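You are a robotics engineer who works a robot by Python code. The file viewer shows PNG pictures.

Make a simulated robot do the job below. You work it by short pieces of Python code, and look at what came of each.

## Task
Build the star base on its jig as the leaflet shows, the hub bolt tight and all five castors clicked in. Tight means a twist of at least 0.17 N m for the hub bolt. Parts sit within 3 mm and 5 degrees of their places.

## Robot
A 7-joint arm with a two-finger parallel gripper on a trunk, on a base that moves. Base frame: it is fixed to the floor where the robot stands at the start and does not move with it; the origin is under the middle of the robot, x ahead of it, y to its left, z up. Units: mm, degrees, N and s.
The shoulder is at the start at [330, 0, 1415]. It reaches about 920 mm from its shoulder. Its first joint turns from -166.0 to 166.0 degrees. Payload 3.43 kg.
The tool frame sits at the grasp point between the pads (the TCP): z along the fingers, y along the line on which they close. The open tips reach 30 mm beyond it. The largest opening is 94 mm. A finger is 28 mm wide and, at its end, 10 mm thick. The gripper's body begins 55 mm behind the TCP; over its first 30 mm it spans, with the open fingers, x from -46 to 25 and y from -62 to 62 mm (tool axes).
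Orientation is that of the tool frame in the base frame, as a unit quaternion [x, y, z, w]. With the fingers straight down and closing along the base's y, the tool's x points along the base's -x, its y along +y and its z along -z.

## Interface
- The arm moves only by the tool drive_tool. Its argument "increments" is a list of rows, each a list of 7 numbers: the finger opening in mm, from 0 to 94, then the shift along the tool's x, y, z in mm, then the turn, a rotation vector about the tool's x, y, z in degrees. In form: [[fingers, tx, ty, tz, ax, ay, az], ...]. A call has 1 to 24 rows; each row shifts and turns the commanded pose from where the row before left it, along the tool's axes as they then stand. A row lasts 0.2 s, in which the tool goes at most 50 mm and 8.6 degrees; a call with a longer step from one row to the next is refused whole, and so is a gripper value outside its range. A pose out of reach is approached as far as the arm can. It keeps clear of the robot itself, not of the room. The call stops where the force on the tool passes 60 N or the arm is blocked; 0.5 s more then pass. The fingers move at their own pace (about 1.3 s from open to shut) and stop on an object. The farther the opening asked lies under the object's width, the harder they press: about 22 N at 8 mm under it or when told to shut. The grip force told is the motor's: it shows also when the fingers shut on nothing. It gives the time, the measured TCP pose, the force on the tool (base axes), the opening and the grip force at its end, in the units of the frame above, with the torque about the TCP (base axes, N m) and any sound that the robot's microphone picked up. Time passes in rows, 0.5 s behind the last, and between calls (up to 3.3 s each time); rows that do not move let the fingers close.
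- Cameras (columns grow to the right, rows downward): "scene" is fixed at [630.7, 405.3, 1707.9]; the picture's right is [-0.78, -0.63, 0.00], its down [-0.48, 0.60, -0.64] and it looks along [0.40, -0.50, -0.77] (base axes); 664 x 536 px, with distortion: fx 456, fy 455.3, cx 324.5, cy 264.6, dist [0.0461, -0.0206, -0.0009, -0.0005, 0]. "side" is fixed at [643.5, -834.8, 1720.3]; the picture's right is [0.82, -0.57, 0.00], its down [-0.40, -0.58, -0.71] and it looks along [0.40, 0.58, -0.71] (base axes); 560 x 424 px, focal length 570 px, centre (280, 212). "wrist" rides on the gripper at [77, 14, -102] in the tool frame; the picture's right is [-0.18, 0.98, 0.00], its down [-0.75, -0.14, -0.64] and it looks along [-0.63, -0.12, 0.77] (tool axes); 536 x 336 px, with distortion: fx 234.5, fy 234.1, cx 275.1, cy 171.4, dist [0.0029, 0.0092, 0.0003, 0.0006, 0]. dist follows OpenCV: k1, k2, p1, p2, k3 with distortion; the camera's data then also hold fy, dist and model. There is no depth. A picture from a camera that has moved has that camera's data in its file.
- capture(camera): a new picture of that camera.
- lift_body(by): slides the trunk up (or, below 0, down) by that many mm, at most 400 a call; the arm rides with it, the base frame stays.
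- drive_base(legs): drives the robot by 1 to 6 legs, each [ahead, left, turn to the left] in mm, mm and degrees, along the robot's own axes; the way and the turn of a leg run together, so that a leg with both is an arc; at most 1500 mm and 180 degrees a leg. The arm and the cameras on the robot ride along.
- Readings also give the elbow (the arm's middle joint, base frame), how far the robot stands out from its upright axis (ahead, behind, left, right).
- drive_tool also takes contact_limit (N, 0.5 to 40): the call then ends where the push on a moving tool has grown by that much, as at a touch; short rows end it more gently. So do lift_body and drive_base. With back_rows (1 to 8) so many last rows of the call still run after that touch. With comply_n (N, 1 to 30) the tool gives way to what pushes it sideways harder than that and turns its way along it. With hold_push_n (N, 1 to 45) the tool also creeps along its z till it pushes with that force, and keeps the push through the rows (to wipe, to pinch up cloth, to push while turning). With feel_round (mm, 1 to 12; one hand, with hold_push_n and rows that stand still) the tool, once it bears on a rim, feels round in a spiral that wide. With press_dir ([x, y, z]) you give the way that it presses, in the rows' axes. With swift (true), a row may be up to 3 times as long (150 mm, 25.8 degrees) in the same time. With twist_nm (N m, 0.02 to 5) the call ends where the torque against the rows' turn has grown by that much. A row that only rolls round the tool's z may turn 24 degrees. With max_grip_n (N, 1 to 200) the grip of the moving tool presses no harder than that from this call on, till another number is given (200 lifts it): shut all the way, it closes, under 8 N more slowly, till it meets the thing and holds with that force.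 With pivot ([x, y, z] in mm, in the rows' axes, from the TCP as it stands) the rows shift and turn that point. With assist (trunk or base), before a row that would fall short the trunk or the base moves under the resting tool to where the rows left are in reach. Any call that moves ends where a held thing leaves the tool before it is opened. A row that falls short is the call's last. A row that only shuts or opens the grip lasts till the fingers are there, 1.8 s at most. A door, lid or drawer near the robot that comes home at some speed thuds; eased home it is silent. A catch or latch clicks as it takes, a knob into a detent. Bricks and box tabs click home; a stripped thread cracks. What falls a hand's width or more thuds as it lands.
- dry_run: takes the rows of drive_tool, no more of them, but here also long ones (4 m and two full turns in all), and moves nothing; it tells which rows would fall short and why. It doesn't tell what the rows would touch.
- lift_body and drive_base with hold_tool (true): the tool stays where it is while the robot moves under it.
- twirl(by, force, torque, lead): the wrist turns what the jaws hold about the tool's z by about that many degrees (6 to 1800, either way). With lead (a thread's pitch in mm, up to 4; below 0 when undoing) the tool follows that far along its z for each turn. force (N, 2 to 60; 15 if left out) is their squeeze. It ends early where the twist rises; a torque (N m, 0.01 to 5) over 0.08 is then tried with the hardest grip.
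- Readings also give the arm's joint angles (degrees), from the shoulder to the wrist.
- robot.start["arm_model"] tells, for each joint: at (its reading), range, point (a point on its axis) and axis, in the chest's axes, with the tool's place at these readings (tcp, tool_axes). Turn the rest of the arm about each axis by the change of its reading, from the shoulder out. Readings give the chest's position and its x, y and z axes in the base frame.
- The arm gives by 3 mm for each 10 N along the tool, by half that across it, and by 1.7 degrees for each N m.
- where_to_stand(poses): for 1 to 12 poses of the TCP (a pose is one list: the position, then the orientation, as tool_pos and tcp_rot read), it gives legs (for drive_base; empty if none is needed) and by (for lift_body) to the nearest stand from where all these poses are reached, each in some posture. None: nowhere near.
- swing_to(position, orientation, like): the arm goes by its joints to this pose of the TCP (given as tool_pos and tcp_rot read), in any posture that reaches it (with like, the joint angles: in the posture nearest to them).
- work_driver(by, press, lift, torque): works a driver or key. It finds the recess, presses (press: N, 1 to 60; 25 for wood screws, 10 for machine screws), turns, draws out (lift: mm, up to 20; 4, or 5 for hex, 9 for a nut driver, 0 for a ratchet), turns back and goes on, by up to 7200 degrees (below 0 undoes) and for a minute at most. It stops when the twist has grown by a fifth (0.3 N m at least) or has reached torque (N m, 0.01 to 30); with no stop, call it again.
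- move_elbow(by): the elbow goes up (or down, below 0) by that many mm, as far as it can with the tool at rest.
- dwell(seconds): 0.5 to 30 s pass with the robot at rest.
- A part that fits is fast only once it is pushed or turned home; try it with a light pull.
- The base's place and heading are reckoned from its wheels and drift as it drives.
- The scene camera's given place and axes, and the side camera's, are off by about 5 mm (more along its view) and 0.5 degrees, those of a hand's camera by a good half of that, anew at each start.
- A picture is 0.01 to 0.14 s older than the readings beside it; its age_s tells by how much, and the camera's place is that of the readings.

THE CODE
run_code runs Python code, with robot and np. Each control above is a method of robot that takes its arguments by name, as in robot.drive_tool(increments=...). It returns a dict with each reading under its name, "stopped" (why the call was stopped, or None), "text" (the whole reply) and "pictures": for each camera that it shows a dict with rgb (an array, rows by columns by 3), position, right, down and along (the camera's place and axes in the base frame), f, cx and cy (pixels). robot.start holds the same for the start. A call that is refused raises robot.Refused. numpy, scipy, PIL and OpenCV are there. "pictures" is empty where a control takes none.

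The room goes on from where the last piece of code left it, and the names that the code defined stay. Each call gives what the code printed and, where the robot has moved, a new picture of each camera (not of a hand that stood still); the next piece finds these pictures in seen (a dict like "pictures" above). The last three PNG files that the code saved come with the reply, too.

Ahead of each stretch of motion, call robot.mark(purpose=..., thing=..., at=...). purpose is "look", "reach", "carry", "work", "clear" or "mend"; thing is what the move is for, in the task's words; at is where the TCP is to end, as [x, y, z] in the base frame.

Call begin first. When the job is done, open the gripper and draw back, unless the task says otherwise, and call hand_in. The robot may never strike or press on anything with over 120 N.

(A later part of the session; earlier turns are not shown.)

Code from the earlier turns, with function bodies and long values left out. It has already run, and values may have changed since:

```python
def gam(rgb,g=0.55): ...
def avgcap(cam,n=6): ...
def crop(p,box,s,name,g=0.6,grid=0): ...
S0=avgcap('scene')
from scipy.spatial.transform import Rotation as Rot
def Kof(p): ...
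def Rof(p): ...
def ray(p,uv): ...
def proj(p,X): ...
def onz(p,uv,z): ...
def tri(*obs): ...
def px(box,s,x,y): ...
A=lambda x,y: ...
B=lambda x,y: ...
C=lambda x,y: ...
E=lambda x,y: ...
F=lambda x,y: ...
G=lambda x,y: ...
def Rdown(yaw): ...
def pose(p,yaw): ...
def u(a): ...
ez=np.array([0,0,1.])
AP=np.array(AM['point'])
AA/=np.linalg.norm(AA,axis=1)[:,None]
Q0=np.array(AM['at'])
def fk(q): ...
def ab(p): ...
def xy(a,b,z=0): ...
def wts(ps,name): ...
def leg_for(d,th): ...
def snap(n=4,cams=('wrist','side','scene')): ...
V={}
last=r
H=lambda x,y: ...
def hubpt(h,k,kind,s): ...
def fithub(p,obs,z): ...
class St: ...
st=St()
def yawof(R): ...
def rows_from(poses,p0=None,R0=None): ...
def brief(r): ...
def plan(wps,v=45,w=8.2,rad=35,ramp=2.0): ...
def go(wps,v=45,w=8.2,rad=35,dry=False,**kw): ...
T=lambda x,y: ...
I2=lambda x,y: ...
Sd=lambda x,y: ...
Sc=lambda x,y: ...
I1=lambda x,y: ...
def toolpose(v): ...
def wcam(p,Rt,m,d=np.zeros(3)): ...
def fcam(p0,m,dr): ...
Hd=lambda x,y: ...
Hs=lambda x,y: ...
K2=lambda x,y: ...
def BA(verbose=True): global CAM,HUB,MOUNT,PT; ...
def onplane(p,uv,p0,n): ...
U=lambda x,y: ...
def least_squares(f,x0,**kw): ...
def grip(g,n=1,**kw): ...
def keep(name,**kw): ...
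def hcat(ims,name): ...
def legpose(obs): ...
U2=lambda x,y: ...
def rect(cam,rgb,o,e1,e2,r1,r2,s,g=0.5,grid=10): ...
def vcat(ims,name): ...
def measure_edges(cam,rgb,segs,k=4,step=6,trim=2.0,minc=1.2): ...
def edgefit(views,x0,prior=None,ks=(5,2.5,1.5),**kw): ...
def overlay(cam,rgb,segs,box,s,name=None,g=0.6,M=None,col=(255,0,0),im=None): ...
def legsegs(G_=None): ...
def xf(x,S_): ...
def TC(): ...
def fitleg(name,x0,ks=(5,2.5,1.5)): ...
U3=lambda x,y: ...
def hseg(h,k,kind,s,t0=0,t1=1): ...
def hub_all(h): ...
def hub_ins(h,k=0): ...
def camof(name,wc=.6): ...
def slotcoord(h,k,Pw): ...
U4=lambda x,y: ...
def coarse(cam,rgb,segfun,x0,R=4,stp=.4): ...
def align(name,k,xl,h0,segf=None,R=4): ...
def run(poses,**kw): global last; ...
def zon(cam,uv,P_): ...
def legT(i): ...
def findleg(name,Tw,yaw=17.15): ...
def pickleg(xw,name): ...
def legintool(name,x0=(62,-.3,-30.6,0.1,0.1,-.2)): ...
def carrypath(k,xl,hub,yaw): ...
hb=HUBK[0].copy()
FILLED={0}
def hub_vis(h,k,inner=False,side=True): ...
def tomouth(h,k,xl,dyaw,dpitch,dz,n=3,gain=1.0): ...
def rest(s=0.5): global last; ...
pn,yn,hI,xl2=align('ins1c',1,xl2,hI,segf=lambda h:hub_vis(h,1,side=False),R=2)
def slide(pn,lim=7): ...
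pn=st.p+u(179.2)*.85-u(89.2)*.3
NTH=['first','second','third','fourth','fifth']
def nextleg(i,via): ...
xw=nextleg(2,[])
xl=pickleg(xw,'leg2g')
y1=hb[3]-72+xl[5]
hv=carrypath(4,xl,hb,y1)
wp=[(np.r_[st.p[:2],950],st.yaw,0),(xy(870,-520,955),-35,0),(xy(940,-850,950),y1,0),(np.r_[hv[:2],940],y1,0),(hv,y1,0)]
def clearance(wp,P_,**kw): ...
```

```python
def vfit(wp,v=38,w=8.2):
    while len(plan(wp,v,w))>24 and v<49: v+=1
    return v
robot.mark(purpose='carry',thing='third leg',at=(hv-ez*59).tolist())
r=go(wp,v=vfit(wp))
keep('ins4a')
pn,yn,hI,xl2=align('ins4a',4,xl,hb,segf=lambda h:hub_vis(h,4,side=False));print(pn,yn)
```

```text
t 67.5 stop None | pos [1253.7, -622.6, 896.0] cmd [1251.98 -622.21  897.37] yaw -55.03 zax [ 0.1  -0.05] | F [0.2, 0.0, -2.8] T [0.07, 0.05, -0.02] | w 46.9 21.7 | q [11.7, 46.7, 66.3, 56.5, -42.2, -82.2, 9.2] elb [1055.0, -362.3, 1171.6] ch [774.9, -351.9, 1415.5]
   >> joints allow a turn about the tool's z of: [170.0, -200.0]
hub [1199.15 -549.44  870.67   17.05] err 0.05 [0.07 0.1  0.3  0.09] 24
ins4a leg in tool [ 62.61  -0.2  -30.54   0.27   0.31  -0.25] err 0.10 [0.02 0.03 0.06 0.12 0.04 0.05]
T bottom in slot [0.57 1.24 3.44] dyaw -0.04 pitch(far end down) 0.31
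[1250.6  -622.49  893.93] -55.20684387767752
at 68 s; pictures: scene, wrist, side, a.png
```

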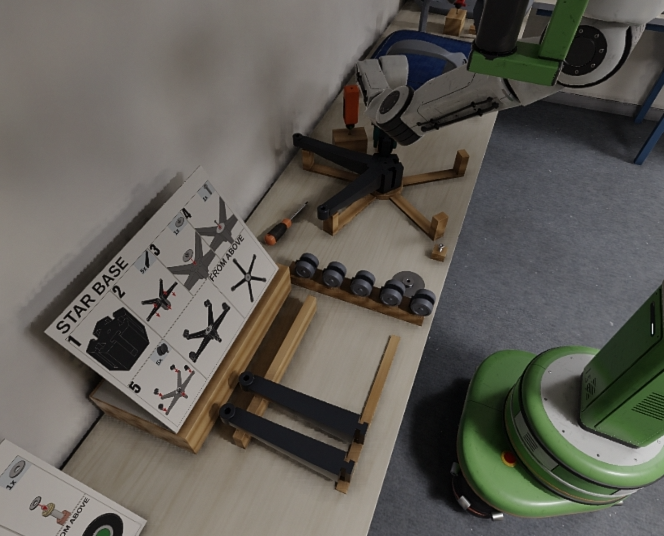

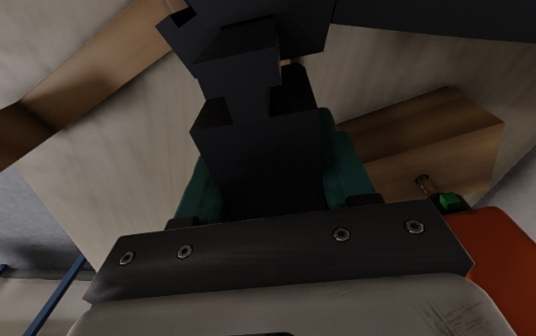

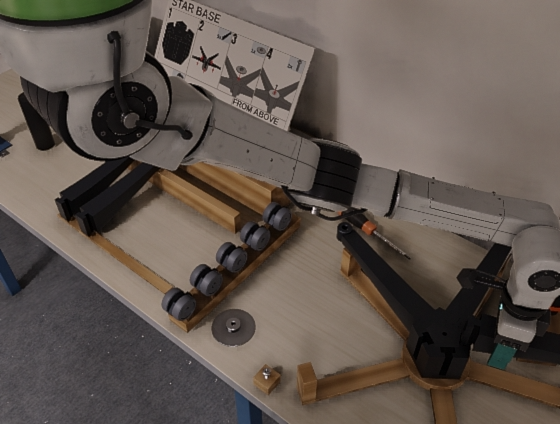

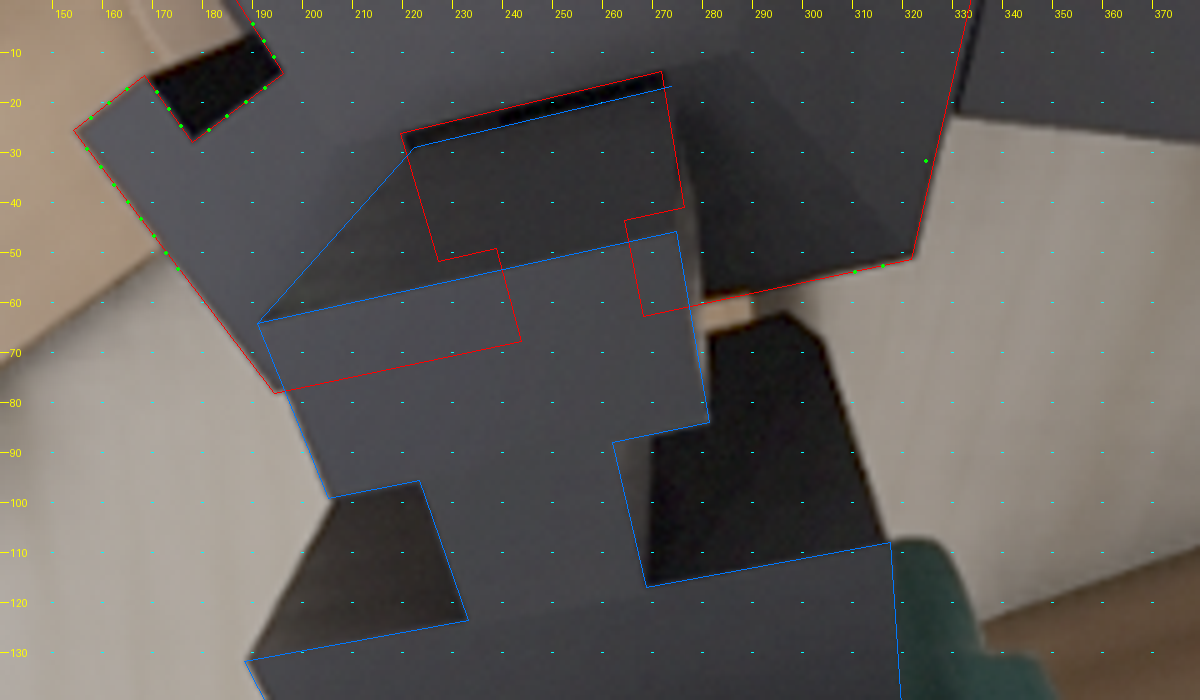

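```python
def armpts(r):
    q=r['joint angles'];R=np.eye(3);t=np.zeros(3);js=[];ax=[]
    for i in range(7):
        js.append(R@AP[i]+t);ax.append(R@AA[i]);Ri=Rot.from_rotvec(AA[i]*np.radians(q[i]-Q0[i])).as_matrix();t=t+R@(AP[i]-Ri@AP[i]);R=R@Ri
    Cx=np.array(r['chest axes']).T
    return np.array(js)@Cx.T+r['chest position'],np.array(ax)@Cx.T
js,ax=armpts(last);print(js,ax[4],ax[5])
d=np.r_[PT['drvhole'][:2],1006]-js[5];fw=np.cross(ax[5],ez);print('driver top rel wrist: along axis6',d@ax[5],'ahead',d@fw,'z',d[2])
def circ(c,n,rad,N=24):
    n=n/np.linalg.norm(n);e1=np.cross(n,[0.01,0.02,1] if abs(n[2])<.9 else [1,0,0]);e1/=np.linalg.norm(e1);e2=np.cross(n,e1)
    P_=[c+rad*(np.cos(t)*e1+np.sin(t)*e2) for t in np.linspace(0,2*np.pi,N+1)];return [(P_[i],P_[i+1]) for i in range(N)]
sg=sum([circ(js[5]-ax[5]*t,ax[5],40) for t in(-35,0,65,100)],[])
i1=overlay(CAM['scene'],V['ins4a']['scene']['rgb'],sg,(325,35,425,135),6)
j2,a2=armpts(V['leg2h']['r']);sg=sum([circ(j2[5]-a2[5]*t,a2[5],40) for t in(-35,0,65,100)],[])
i2=overlay(CAM['scene'],V['leg2h']['scene']['rgb'],sg,(310,280,420,390),5.5);hcat([i1,i2],'a.png')
```

```text
[[ 774.64 -351.98 1515.8 ]
 [ 774.61 -351.98 1415.8 ]
 [ 855.42 -345.58 1339.42]
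 [1056.8  -364.22 1172.29]
 [1144.91 -418.82 1130.63]
 [1252.78 -622.98 1100.37]
 [1252.87 -622.98 1030.37]] [ 0.69 -0.71 -0.13] [-0.72 -0.7  -0.  ]
driver top rel wrist: along axis6 -95.7566475127339 ahead -90.75382234688756 z -94.37321005534795
at 68 s; pictures: a.png
```

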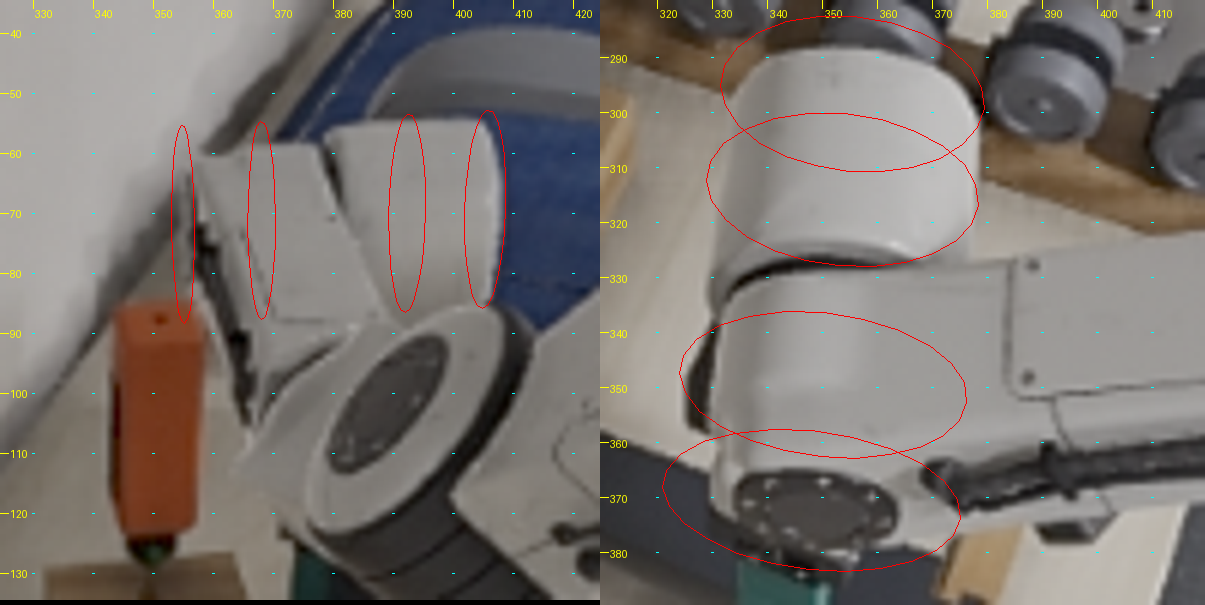

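```python
def finish(k,name,xl2,hI,dp):
    r=tomouth(hI,k,xl2,0,dp,1.7,gain=.7,n=2)
    keep(name+'b',cams=('wrist',))
    pn,yn,hI,xl2=align(name+'b',k,xl2,hI,segf=lambda h:hub_vis(h,k,side=False),R=2)
    B_=xf(xl2,np.array([(0,0,-53.8)]))[0];cur=st.p+st.R.apply(B_);d=hI[:3]+u(hI[3]+72*k)*26.45-cur
    if np.linalg.norm(d[:2])>1.1: print('too far off',d);return xl2,hI
    r=slide(st.p+d*[.8,.8,1])
    keep(name+'f',cams=('wrist',))
    crop(V[name+'f']['wrist'],(90,0,440,220),3,'b.png',g=0.45,grid=10)
    return xl2,hI
xl2,hI=finish(4,'ins4',xl2,hI,-.15)
```

```text
t 68.2 stop None | pos [1251.7, -622.9, 894.2] cmd [1251.   -622.34  895.79] yaw -55.28 zax [ 0.2  -0.11] | F [-0.7, 0.7, -2.4] T [0.12, 0.07, 0.0] | w 46.9 21.6 | q [11.4, 46.5, 66.5, 57.1, -42.1, -82.3, 9.0] elb [1053.5, -361.9, 1170.6] ch [774.9, -351.9, 1415.5]
   >> joints allow a turn about the tool's z of: [170.0, -200.0]
hub [1200.17 -549.7   870.07   17.18] err 0.01 [0.05 0.04 0.11 0.08] 29
ins4b leg in tool [ 62.63  -0.19 -30.65   0.03   0.5   -0.26] err 0.07 [0.02 0.03 0.06 0.12 0.05 0.05]
T bottom in slot [-0.83 -0.14  2.41] dyaw 0.08 pitch(far end down) 0.35
t 71.6 stop stopped in row 15: the force on the tool changed by as much as was asked; the commanded pose now lies on the row's line, as far along as the tool got | pos [1252.6, -623.6, 848.3] cmd [1251.48 -622.81  848.3 ] yaw -55.18 zax [ 0.1  -0.05] | F [-0.2, -1.7, -3.6] T [0.11, 0.06, 0.05] | w 46.9 22.1 | q [15.8, 45.1, 64.1, 46.9, -41.2, -74.9, 12.8] elb [1047.1, -383.8, 1166.7] ch [774.9, -352.0, 1415.5]
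   >> joints allow a turn about the tool's z of: [160.0, -200.0]
   >> stopped in row 15: the force on the tool changed by as much as was asked; the commanded pose now lies on the row's line, as far along as the tool got
at 72 s; pictures: scene, wrist, side, a.png, b.png
```

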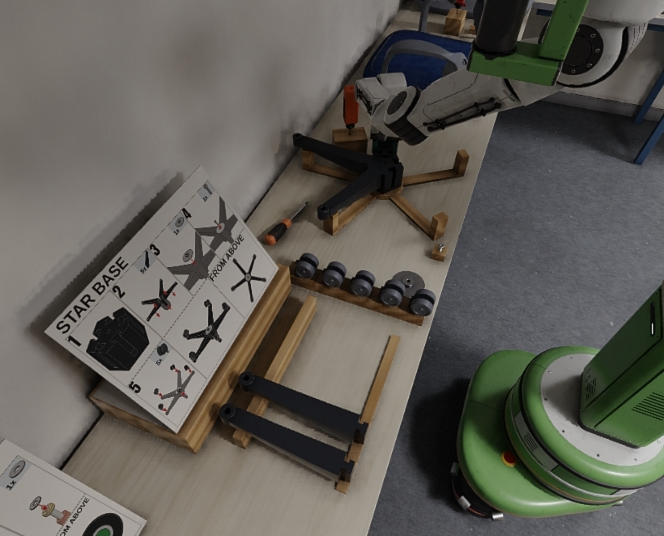

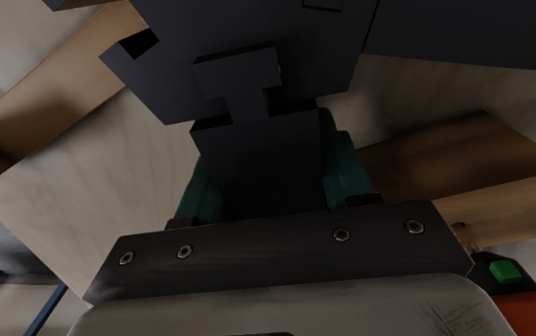

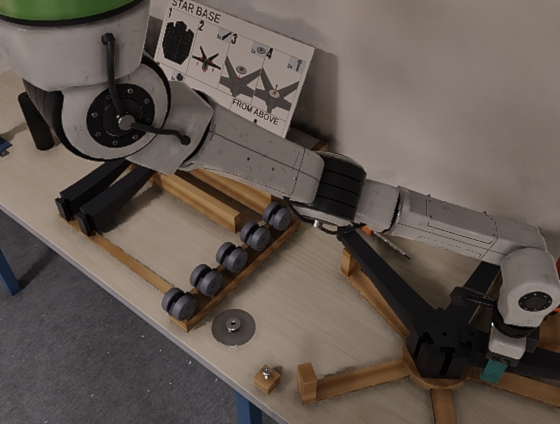

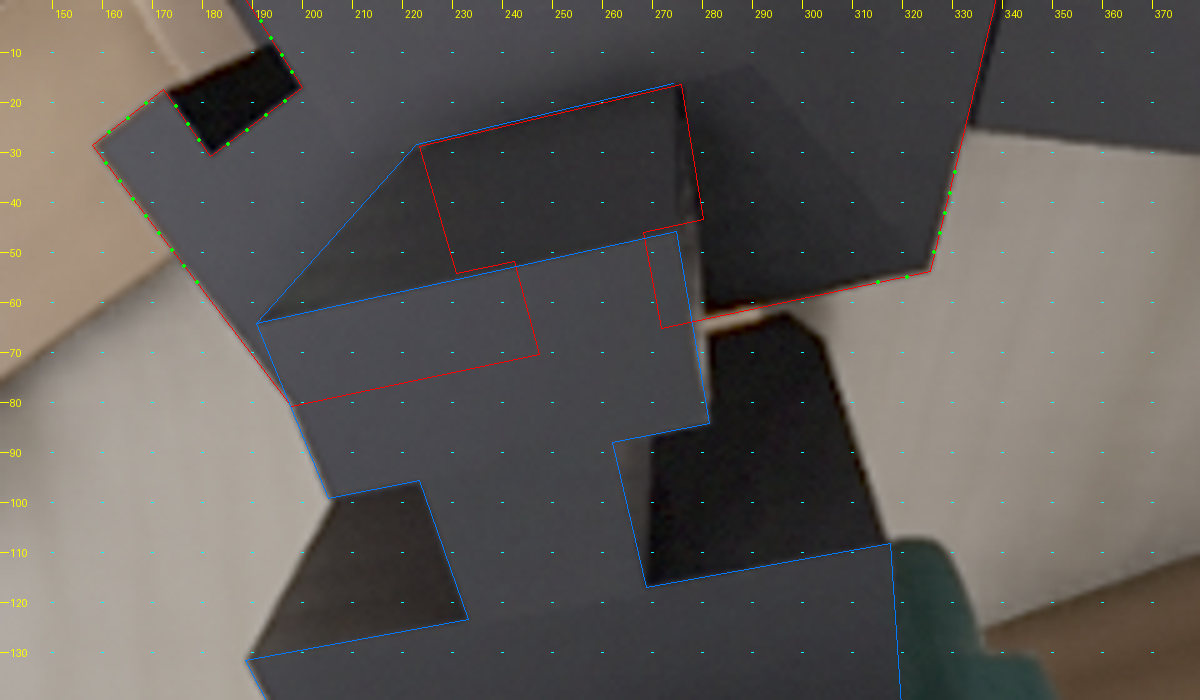

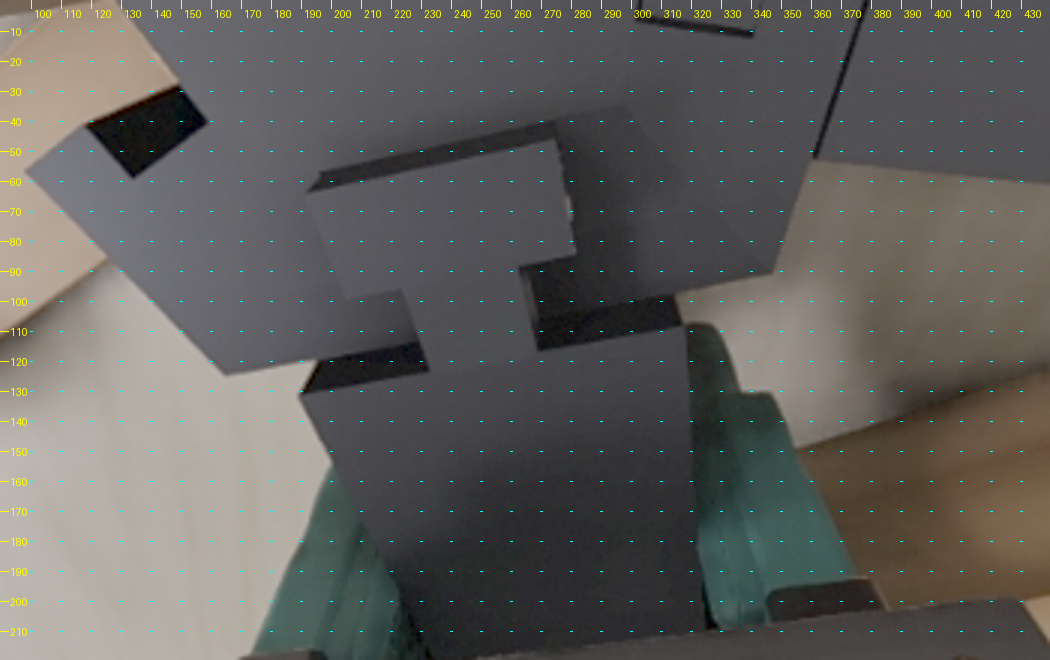

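```python
keep('ins4g')
for q in [(362,348),(522,338),(538,392),(370,402)]: print(slotcoord(hI,4,onz(CAM['scene'],C(*q),849)))
hcat([crop(S0,(325,60,425,180),5.5,None),crop(V['ins4g']['scene'],(325,60,425,180),5.5,None)],'b.png')
def hub_low(h,k): return [hseg(h,k,'face',1,.75,1),hseg(h,k,'face',-1,.72,1),hseg(h,k+1,'face',-1,.62,1),hseg(h,k-1,'face',1,.62,1)]
pn,yn,h2,xl3=align('ins4g',4,xl2,hI,segf=lambda h:hub_low(h,4),R=2)
js,ax=armpts(last);d=np.r_[PT['drvhole'][:2],1006]-js[5];fw=np.cross(ax[5],ez);print('driver top rel wrist',d@ax[5],d@fw,d[2])
```

```text
[188.34 167.53 -21.07]
[206.23  63.95 -21.07]
[147.43  52.37 -21.07]
[129.87 158.48 -21.07]
hub [1200.19 -550.6   869.77   17.09] err 0.04 [0.04 0.06 0.07 0.06] 21
ins4g leg in tool [ 62.66  -0.15 -30.86   0.07   0.87  -0.19] err 0.08 [0.03 0.03 0.14 0.14 0.24 0.05]
T bottom in slot [ -1.29   0.51 -44.57] dyaw 0.06 pitch(far end down) 0.72
driver top rel wrist -90.65131179022508 -97.28959307370829 -47.77293139671974
at 72 s; pictures: b.png, a.png
```

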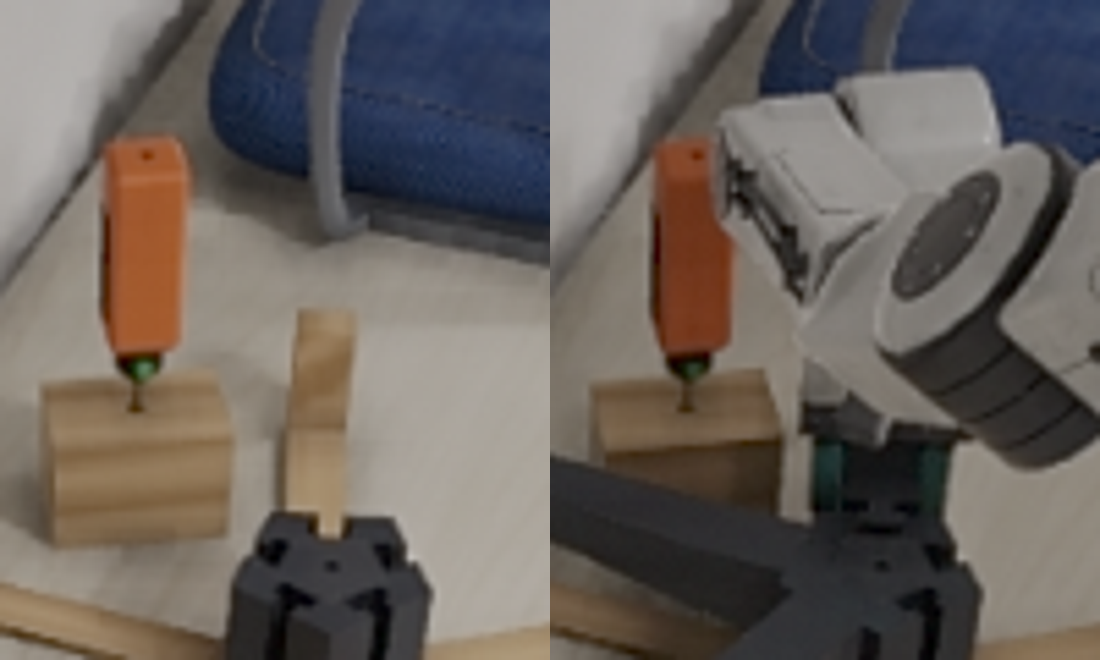

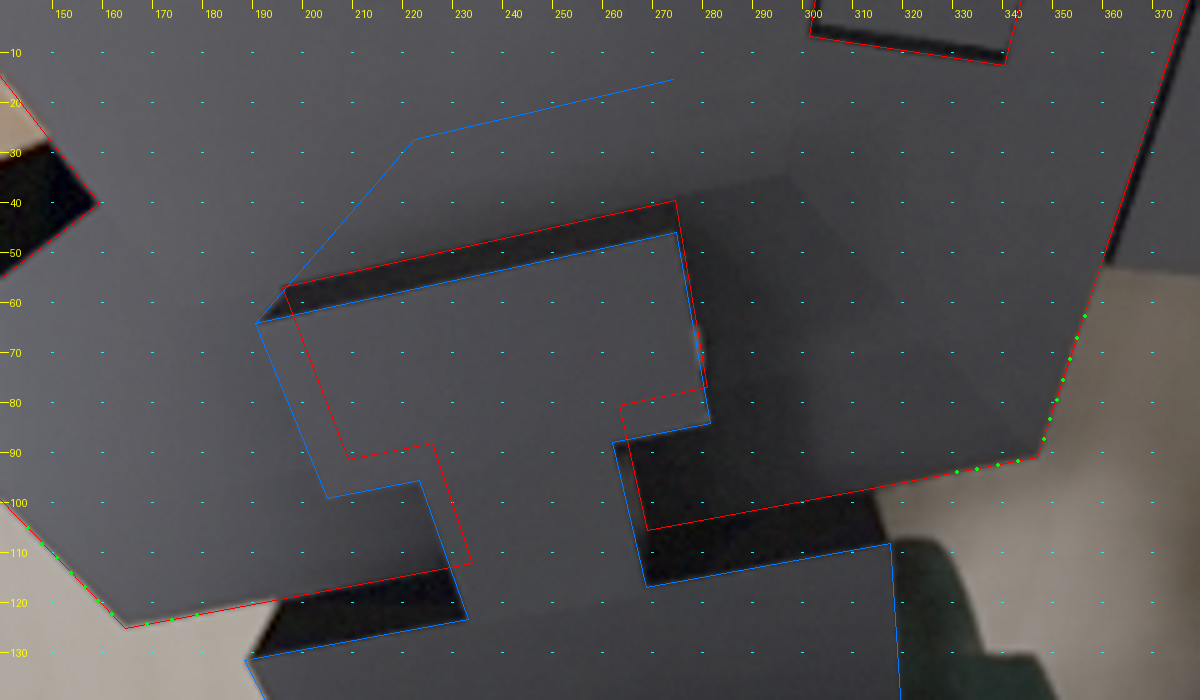

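```python
a=hI[3]-72
p2=st.p+u(a)*.7-u(a+90)*.5;Rn=Rot.from_rotvec(u(a+90)*-.2,degrees=True)*st.R
r=run([(np.r_[p2[:2],z],Rn,0) for z in (847,844.5,842,840,838,836)],contact_limit=7)
keep('ins4h',cams=('wrist',))
pn,yn,h2,xl3=align('ins4h',4,xl3,h2,segf=lambda h:hub_low(h,4),R=2)
```

```text
t 73.6 stop stopped in row 6: the force on the tool changed by as much as was asked; the commanded pose now lies on the row's line, as far along as the tool got | pos [1250.5, -623.7, 839.8] cmd [1251.48 -623.67  839.8 ] yaw -55.18 zax [ 0.2  -0.11] | F [-0.1, -0.3, -3.3] T [0.11, 0.11, 0.0] | w 46.9 22.2 | q [16.5, 44.7, 63.6, 45.2, -41.0, -73.5, 13.4] elb [1048.1, -385.2, 1161.2] ch [774.9, -351.9, 1415.5]
   >> joints allow a turn about the tool's z of: [160.0, -200.0]
   >> stopped in row 6: the force on the tool changed by as much as was asked; the commanded pose now lies on the row's line, as far along as the tool got
hub [1200.84 -550.98  869.21   17.06] err 0.02 [0.04 0.05 0.06 0.06] 23
ins4h leg in tool [ 62.68  -0.17 -30.83   0.25   1.2   -0.18] err 0.11 [0.05 0.03 0.22 0.17 0.35 0.06]
T bottom in slot [ -1.52  -0.47 -52.75] dyaw 0.04 pitch(far end down) 0.85
at 74 s; pictures: scene, wrist, side, a.png
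```

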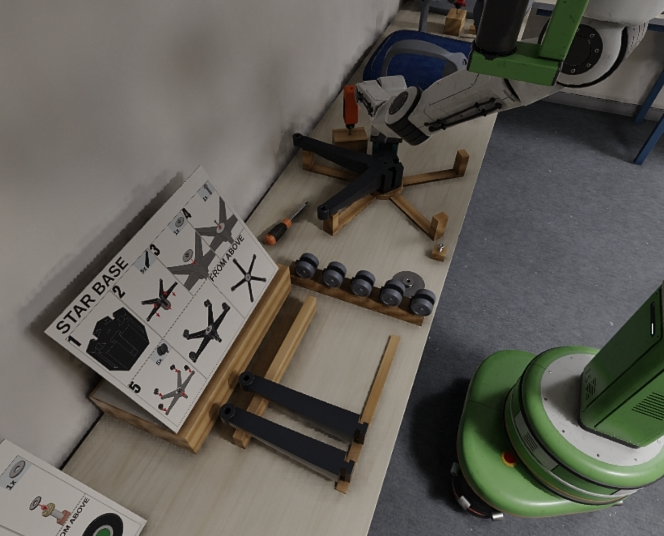

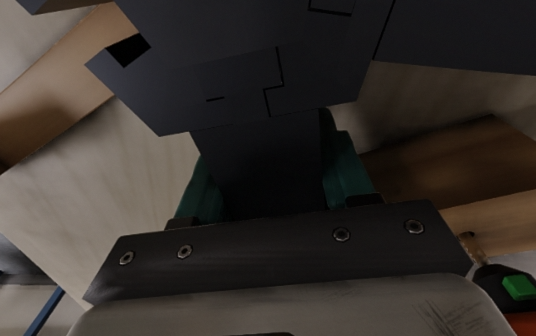

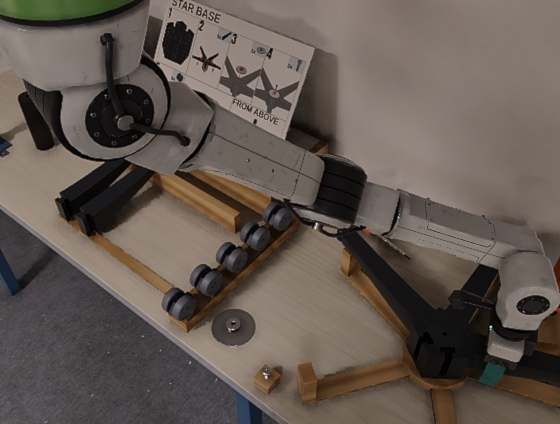

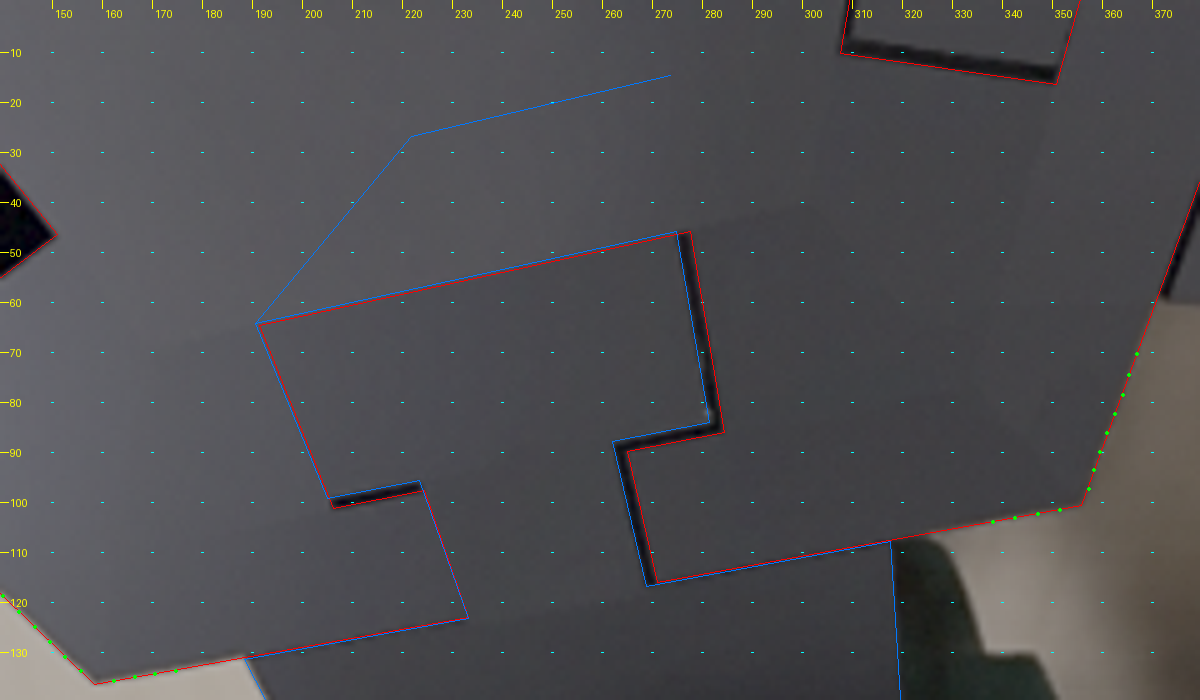

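```python
FILLED.add(4)
xw=nextleg(3,[(xy(930,-800,950),-45,58)])
xl=pickleg(xw,'leg3g')
hb[:3]=[1200.2,-549.8,869.5]
y1=hb[3]-144+xl[5];hv=carrypath(3,xl,hb,y1);print(hv,y1)
wp=[(np.r_[st.p[:2],950],st.yaw,0),(np.r_[hv[:2],945],y1,0),(hv,y1,0)]
go(wp,v=vfit(wp),dry=True);print(vfit(wp))
```

```text
t 74.9 stop None | pos [1251.2, -625.6, 840.5] cmd [1251.48 -623.67  839.8 ] yaw -55.18 zax [ 0.15 -0.21] | F [0.0, 0.06, -0.91] T [0.0, -0.02, -0.02] | w 57.7 0.1 | q [16.6, 44.7, 63.6, 45.2, -41.0, -73.5, 13.3] elb [1045.1, -387.3, 1165.4] ch [774.8, -351.9, 1415.6]
   >> joints allow a turn about the tool's z of: [160.0, -200.0]
t 80.3 stop None | pos [845.0, 114.1, 927.1] cmd [847.58 113.24 924.57] yaw 15.51 zax [ 0.03 -0.23] | F [-0.3, -0.3, 0.2] T [0.03, 0.02, 0.01] | w 57.7 0.0 | q [-112.0, 65.0, 105.5, 79.0, -67.4, -71.5, 26.6] elb [597.5, -69.6, 1250.7] ch [774.6, -351.6, 1415.8]
   >> joints allow a turn about the tool's z of: [150.0, -230.0]
t 81.1 stop None | pos [836.5, 130.9, 888.3] cmd [839.45 131.47 887.  ] yaw 16.91 zax [ 0.03 -0.23] | F [-0.3, 0.9, -0.7] T [0.0, -0.01, 0.0] | w 57.7 0.0 | q [-109.8, 61.5, 104.7, 69.7, -66.8, -68.1, 31.1] elb [614.8, -69.1, 1232.0] ch [774.6, -351.6, 1415.9]
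   >> joints allow a turn about the tool's z of: [140.0, -230.0]
leg [782.16 111.15 844.02  18.07] [ 781.11 -118.3 ] err 0.09 shift [ 2.91 -1.74 -1.48]
t 82.6 stop None | pos [842.2, 129.6, 815.6] cmd [841.58 130.54 815.  ] yaw 18.06 zax [-0.34 -0.05] | F [1.4, 0.6, -0.4] T [-0.01, -0.01, 0.02] | w 57.7 0.0 | q [-104.6, 55.1, 104.6, 56.2, -65.4, -60.7, 35.5] elb [649.9, -74.0, 1195.1] ch [774.5, -351.6, 1416.0]
   >> joints allow a turn about the tool's z of: [140.0, -220.0]
t 83.7 stop None | pos [841.8, 129.5, 815.3] cmd [841.58 130.54 815.  ] yaw 18.06 zax [-0.32 -0.17] | F [0.15, 0.04, 0.38] T [-0.08, 0.21, 0.02] | w 46.8 21.9 | q [-104.6, 55.1, 104.5, 56.0, -65.4, -60.8, 35.6] elb [649.9, -74.0, 1195.1] ch [774.6, -351.6, 1416.0]
   >> joints allow a turn about the tool's z of: [140.0, -220.0]
leg3g leg in tool [ 63.69   0.28 -29.7    0.16  -0.15   0.28] err 0.10 [0.02 0.02 0.05 0.11 0.03 0.04]
[1146.5  -622.03  898.6 ] -126.46531752277083
24 rows
every row is in reach
44
at 84 s; pictures: scene, wrist, side, a.png, b.png
```

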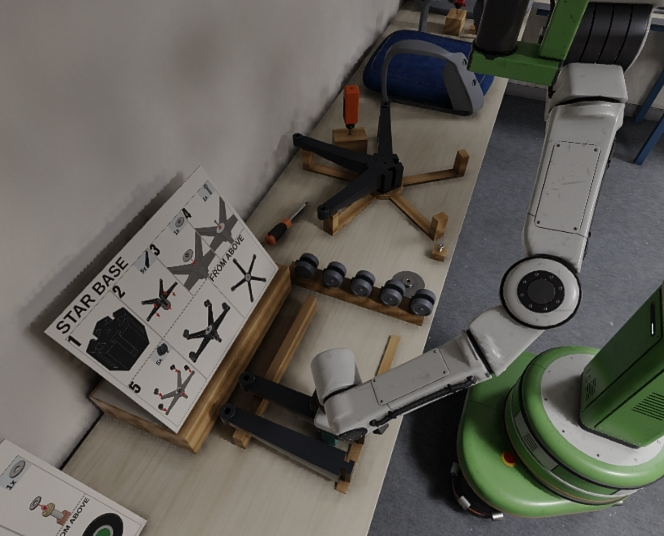

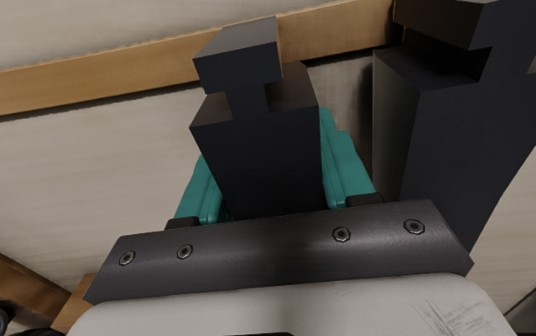

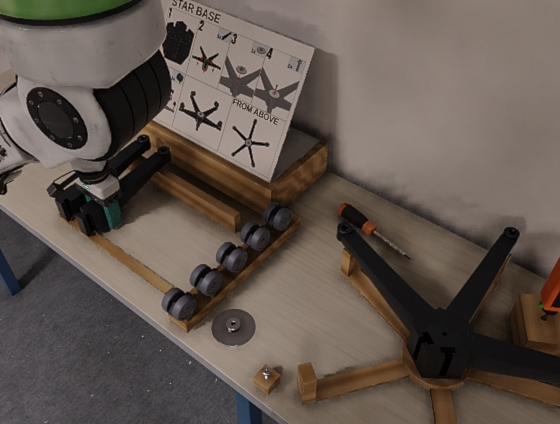

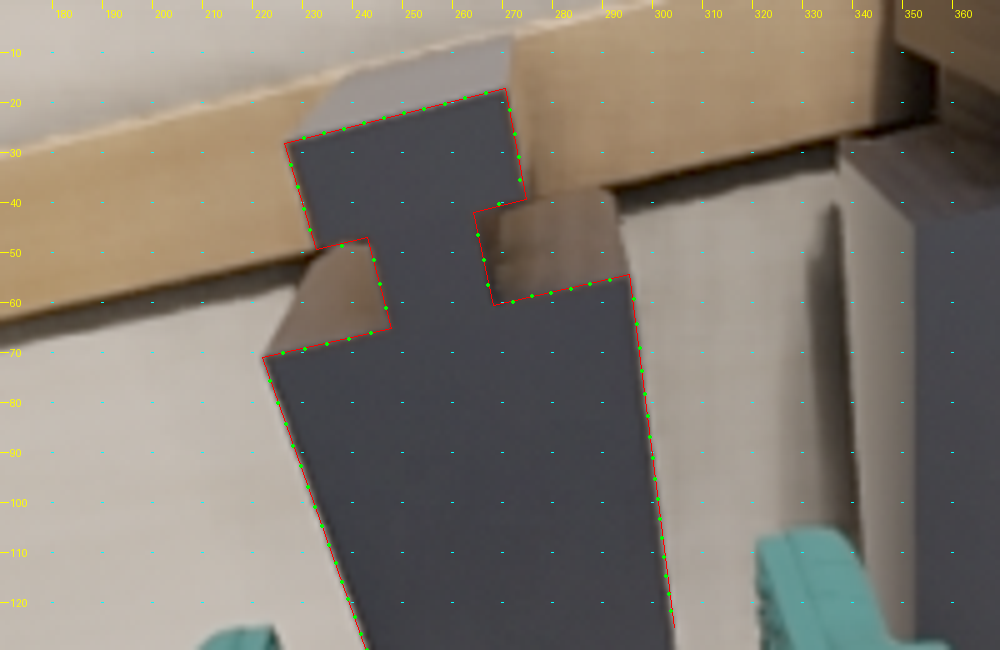

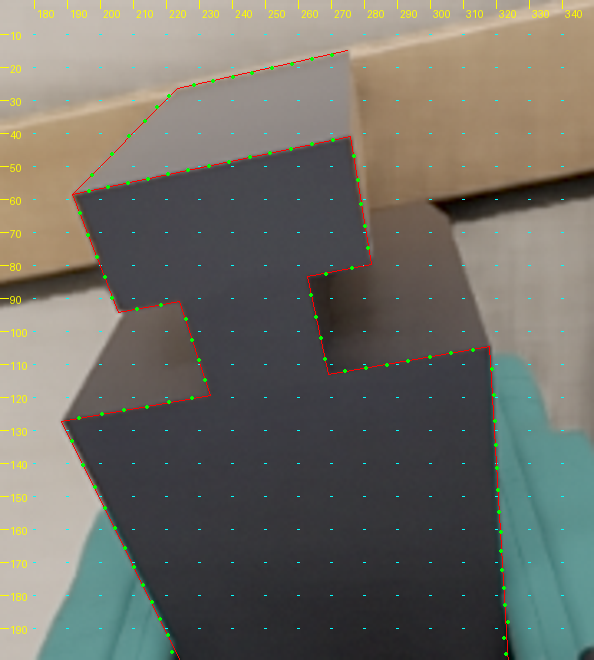

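```python
robot.mark(purpose='carry',thing='fourth leg',at=(hv-ez*59).tolist())
r=go(wp,v=vfit(wp))
keep('ins3a')
pn,yn,hI,xl2=align('ins3a',3,xl,hb,segf=lambda h:hub_vis(h,3,side=False));print(pn,yn)
```

```text
t 89.0 stop None | pos [1145.2, -622.7, 898.1] cmd [1146.5  -622.03  898.6 ] yaw -126.51 zax [ 0.36 -0.2 ] | F [0.7, 0.4, -1.8] T [0.08, -0.08, 0.02] | w 46.8 22.5 | q [-0.6, 46.2, 88.2, 80.8, -46.1, -84.6, 61.1] elb [1043.2, -312.5, 1161.2] ch [774.8, -352.0, 1415.2]
   >> joints allow a turn about the tool's z of: [120.0, -260.0]
hub [1200.36 -550.    869.13   17.24] err 0.01 [0.04 0.05 0.11 0.08] 27
ins3a leg in tool [ 63.69   0.27 -29.72   0.09  -0.11   0.28] err 0.08 [0.02 0.03 0.07 0.17 0.04 0.05]
T bottom in slot [-0.1  -0.18  5.39] dyaw -0.01 pitch(far end down) -0.11
[1146.57 -622.21  893.21] -126.47812317999472
at 89 s; pictures: scene, wrist, side, a.png
```

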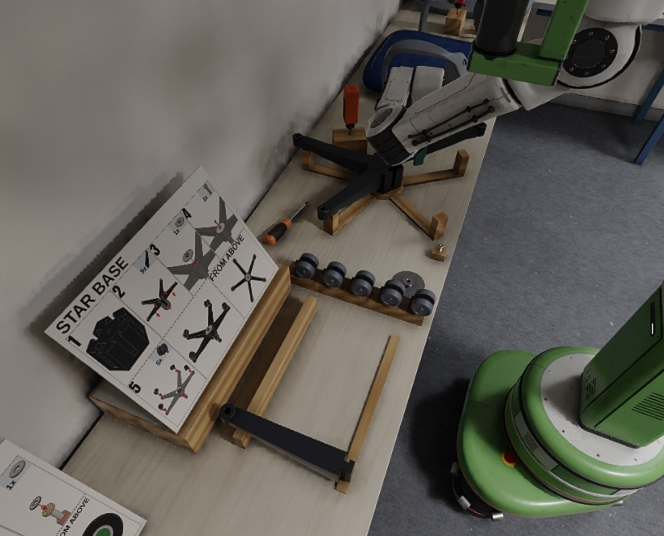

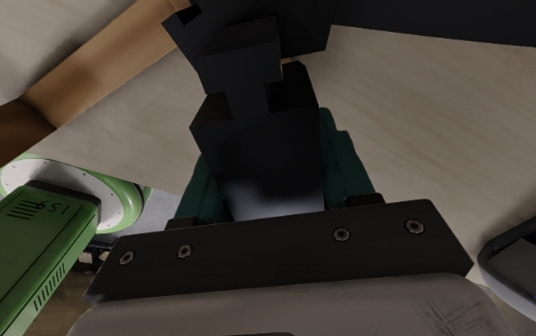

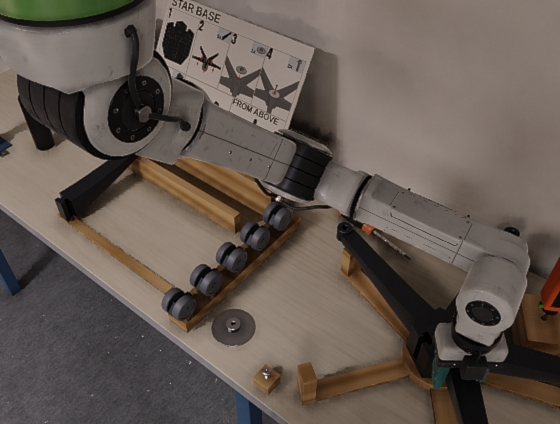

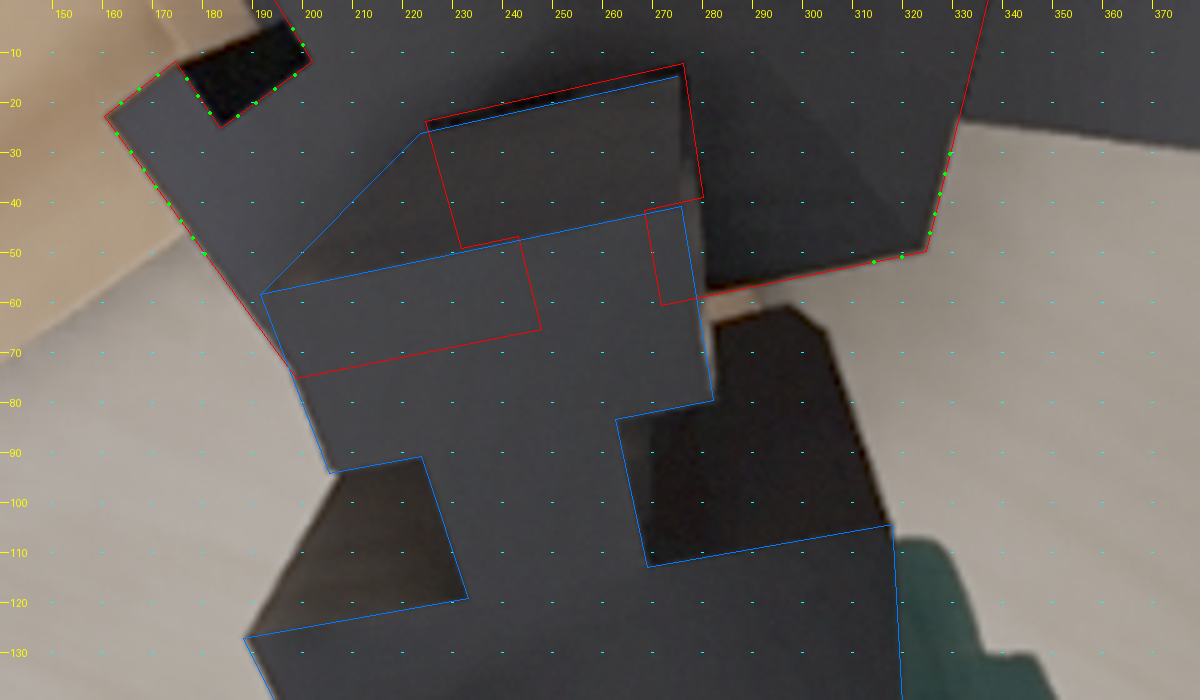

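```python
xl2,hI=finish(3,'ins3',xl2,hI,0)
```

```text
t 89.7 stop None | pos [1144.6, -620.5, 895.1] cmd [1146.56 -622.16  894.91] yaw -126.51 zax [-0.05  0.1 ] | F [-2.1, -1.4, -1.9] T [0.09, -0.08, -0.03] | w 46.8 21.8 | q [-0.1, 46.1, 88.0, 79.5, -46.5, -84.3, 61.8] elb [1041.3, -311.9, 1161.2] ch [774.8, -352.0, 1415.2]
   >> joints allow a turn about the tool's z of: [120.0, -260.0]
hub [1200.12 -550.83  869.72   17.13] err 0.01 [0.04 0.05 0.11 0.08] 28
ins3b leg in tool [ 63.7    0.3  -29.74   0.    -0.09   0.3 ] err 0.09 [0.02 0.03 0.07 0.17 0.06 0.05]
T bottom in slot [-0.87 -0.21  1.13] dyaw -0.10 pitch(far end down) -0.09
t 93.7 stop stopped in row 17: the force on the tool changed by as much as was asked; the commanded pose now lies on the row's line, as far along as the tool got | pos [1145.6, -621.2, 839.6] cmd [1146.27 -622.81  839.6 ] yaw -126.36 zax [-0.1  0.2] | F [-1.8, -0.8, -1.2] T [0.21, -0.17, 0.01] | w 46.8 21.4 | q [2.4, 42.7, 87.8, 70.6, -43.9, -77.6, 65.2] elb [1030.1, -329.5, 1146.9] ch [774.8, -351.9, 1415.1]
   >> joints allow a turn about the tool's z of: [120.0, -260.0]
   >> stopped in row 17: the force on the tool changed by as much as was asked; the commanded pose now lies on the row's line, as far along as the tool got
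at 94 s; pictures: scene, wrist, side, a.png, b.png
```

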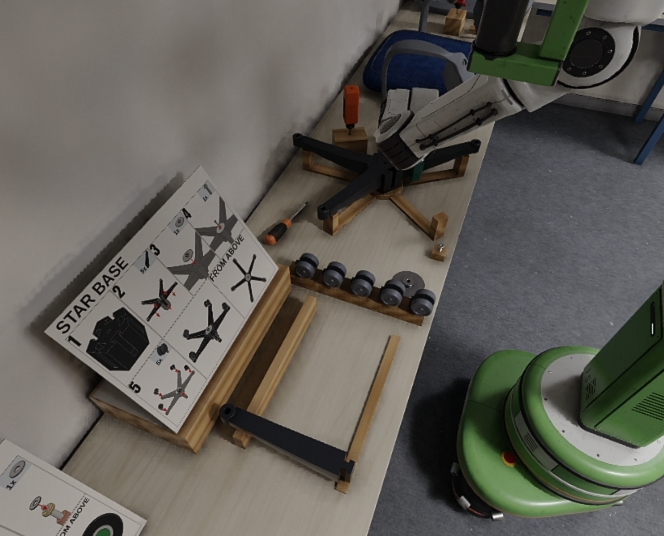

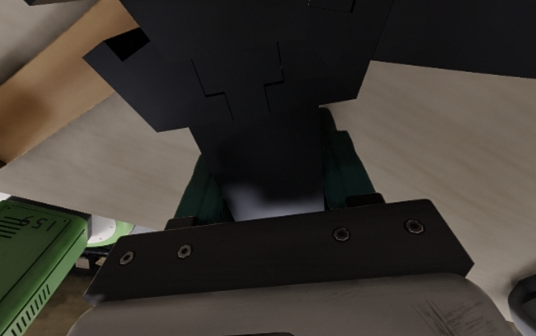

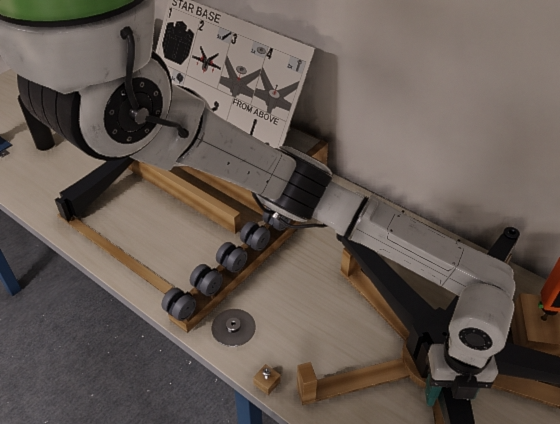

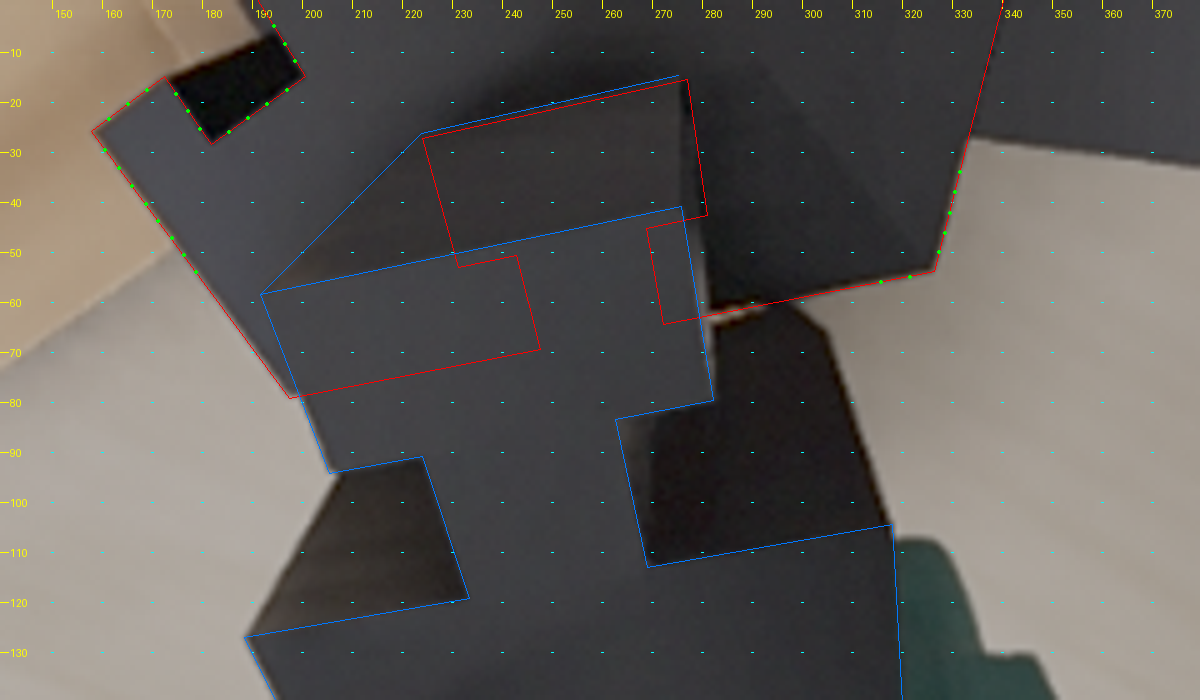

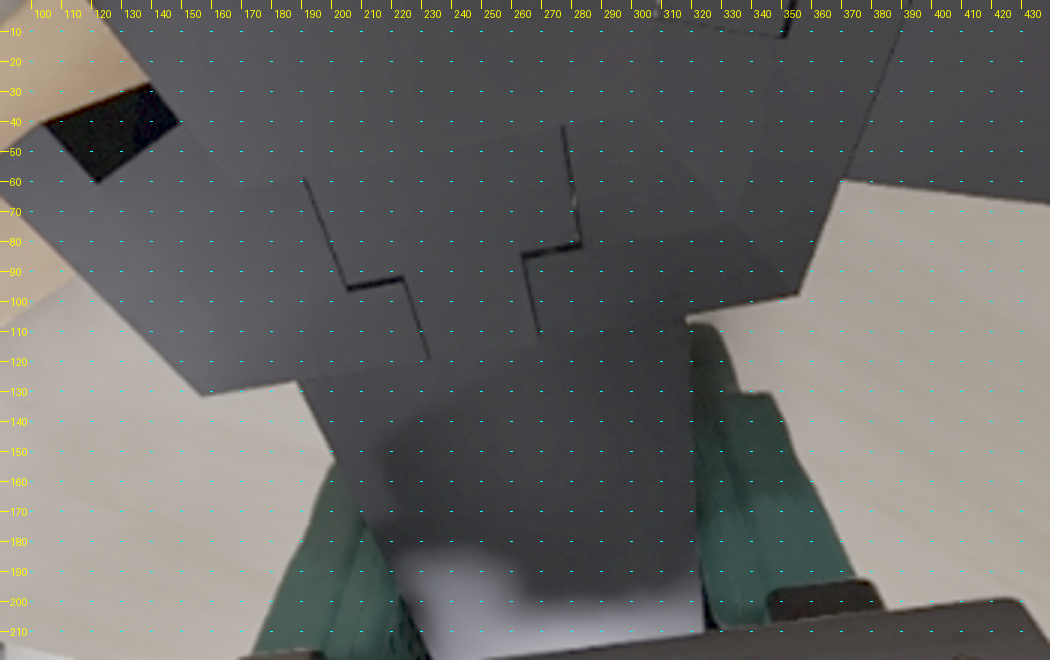

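```python
FILLED.add(3)
gp=legT(4)+u(17.15)*64;gp[2]=815
wp=[(np.r_[st.p[:2],940],st.yaw,58),(gp+ez*115,17.15,58),(gp+ez*75,17.15,58)]
print(vfit(wp),len(plan(wp,49.5,rad=45)))
go(wp+[(gp,17.15,58)],v=49,dry=True)
```

```text
45 22
24 rows
every row is in reach
at 94 s; pictures: scene, wrist, side
```

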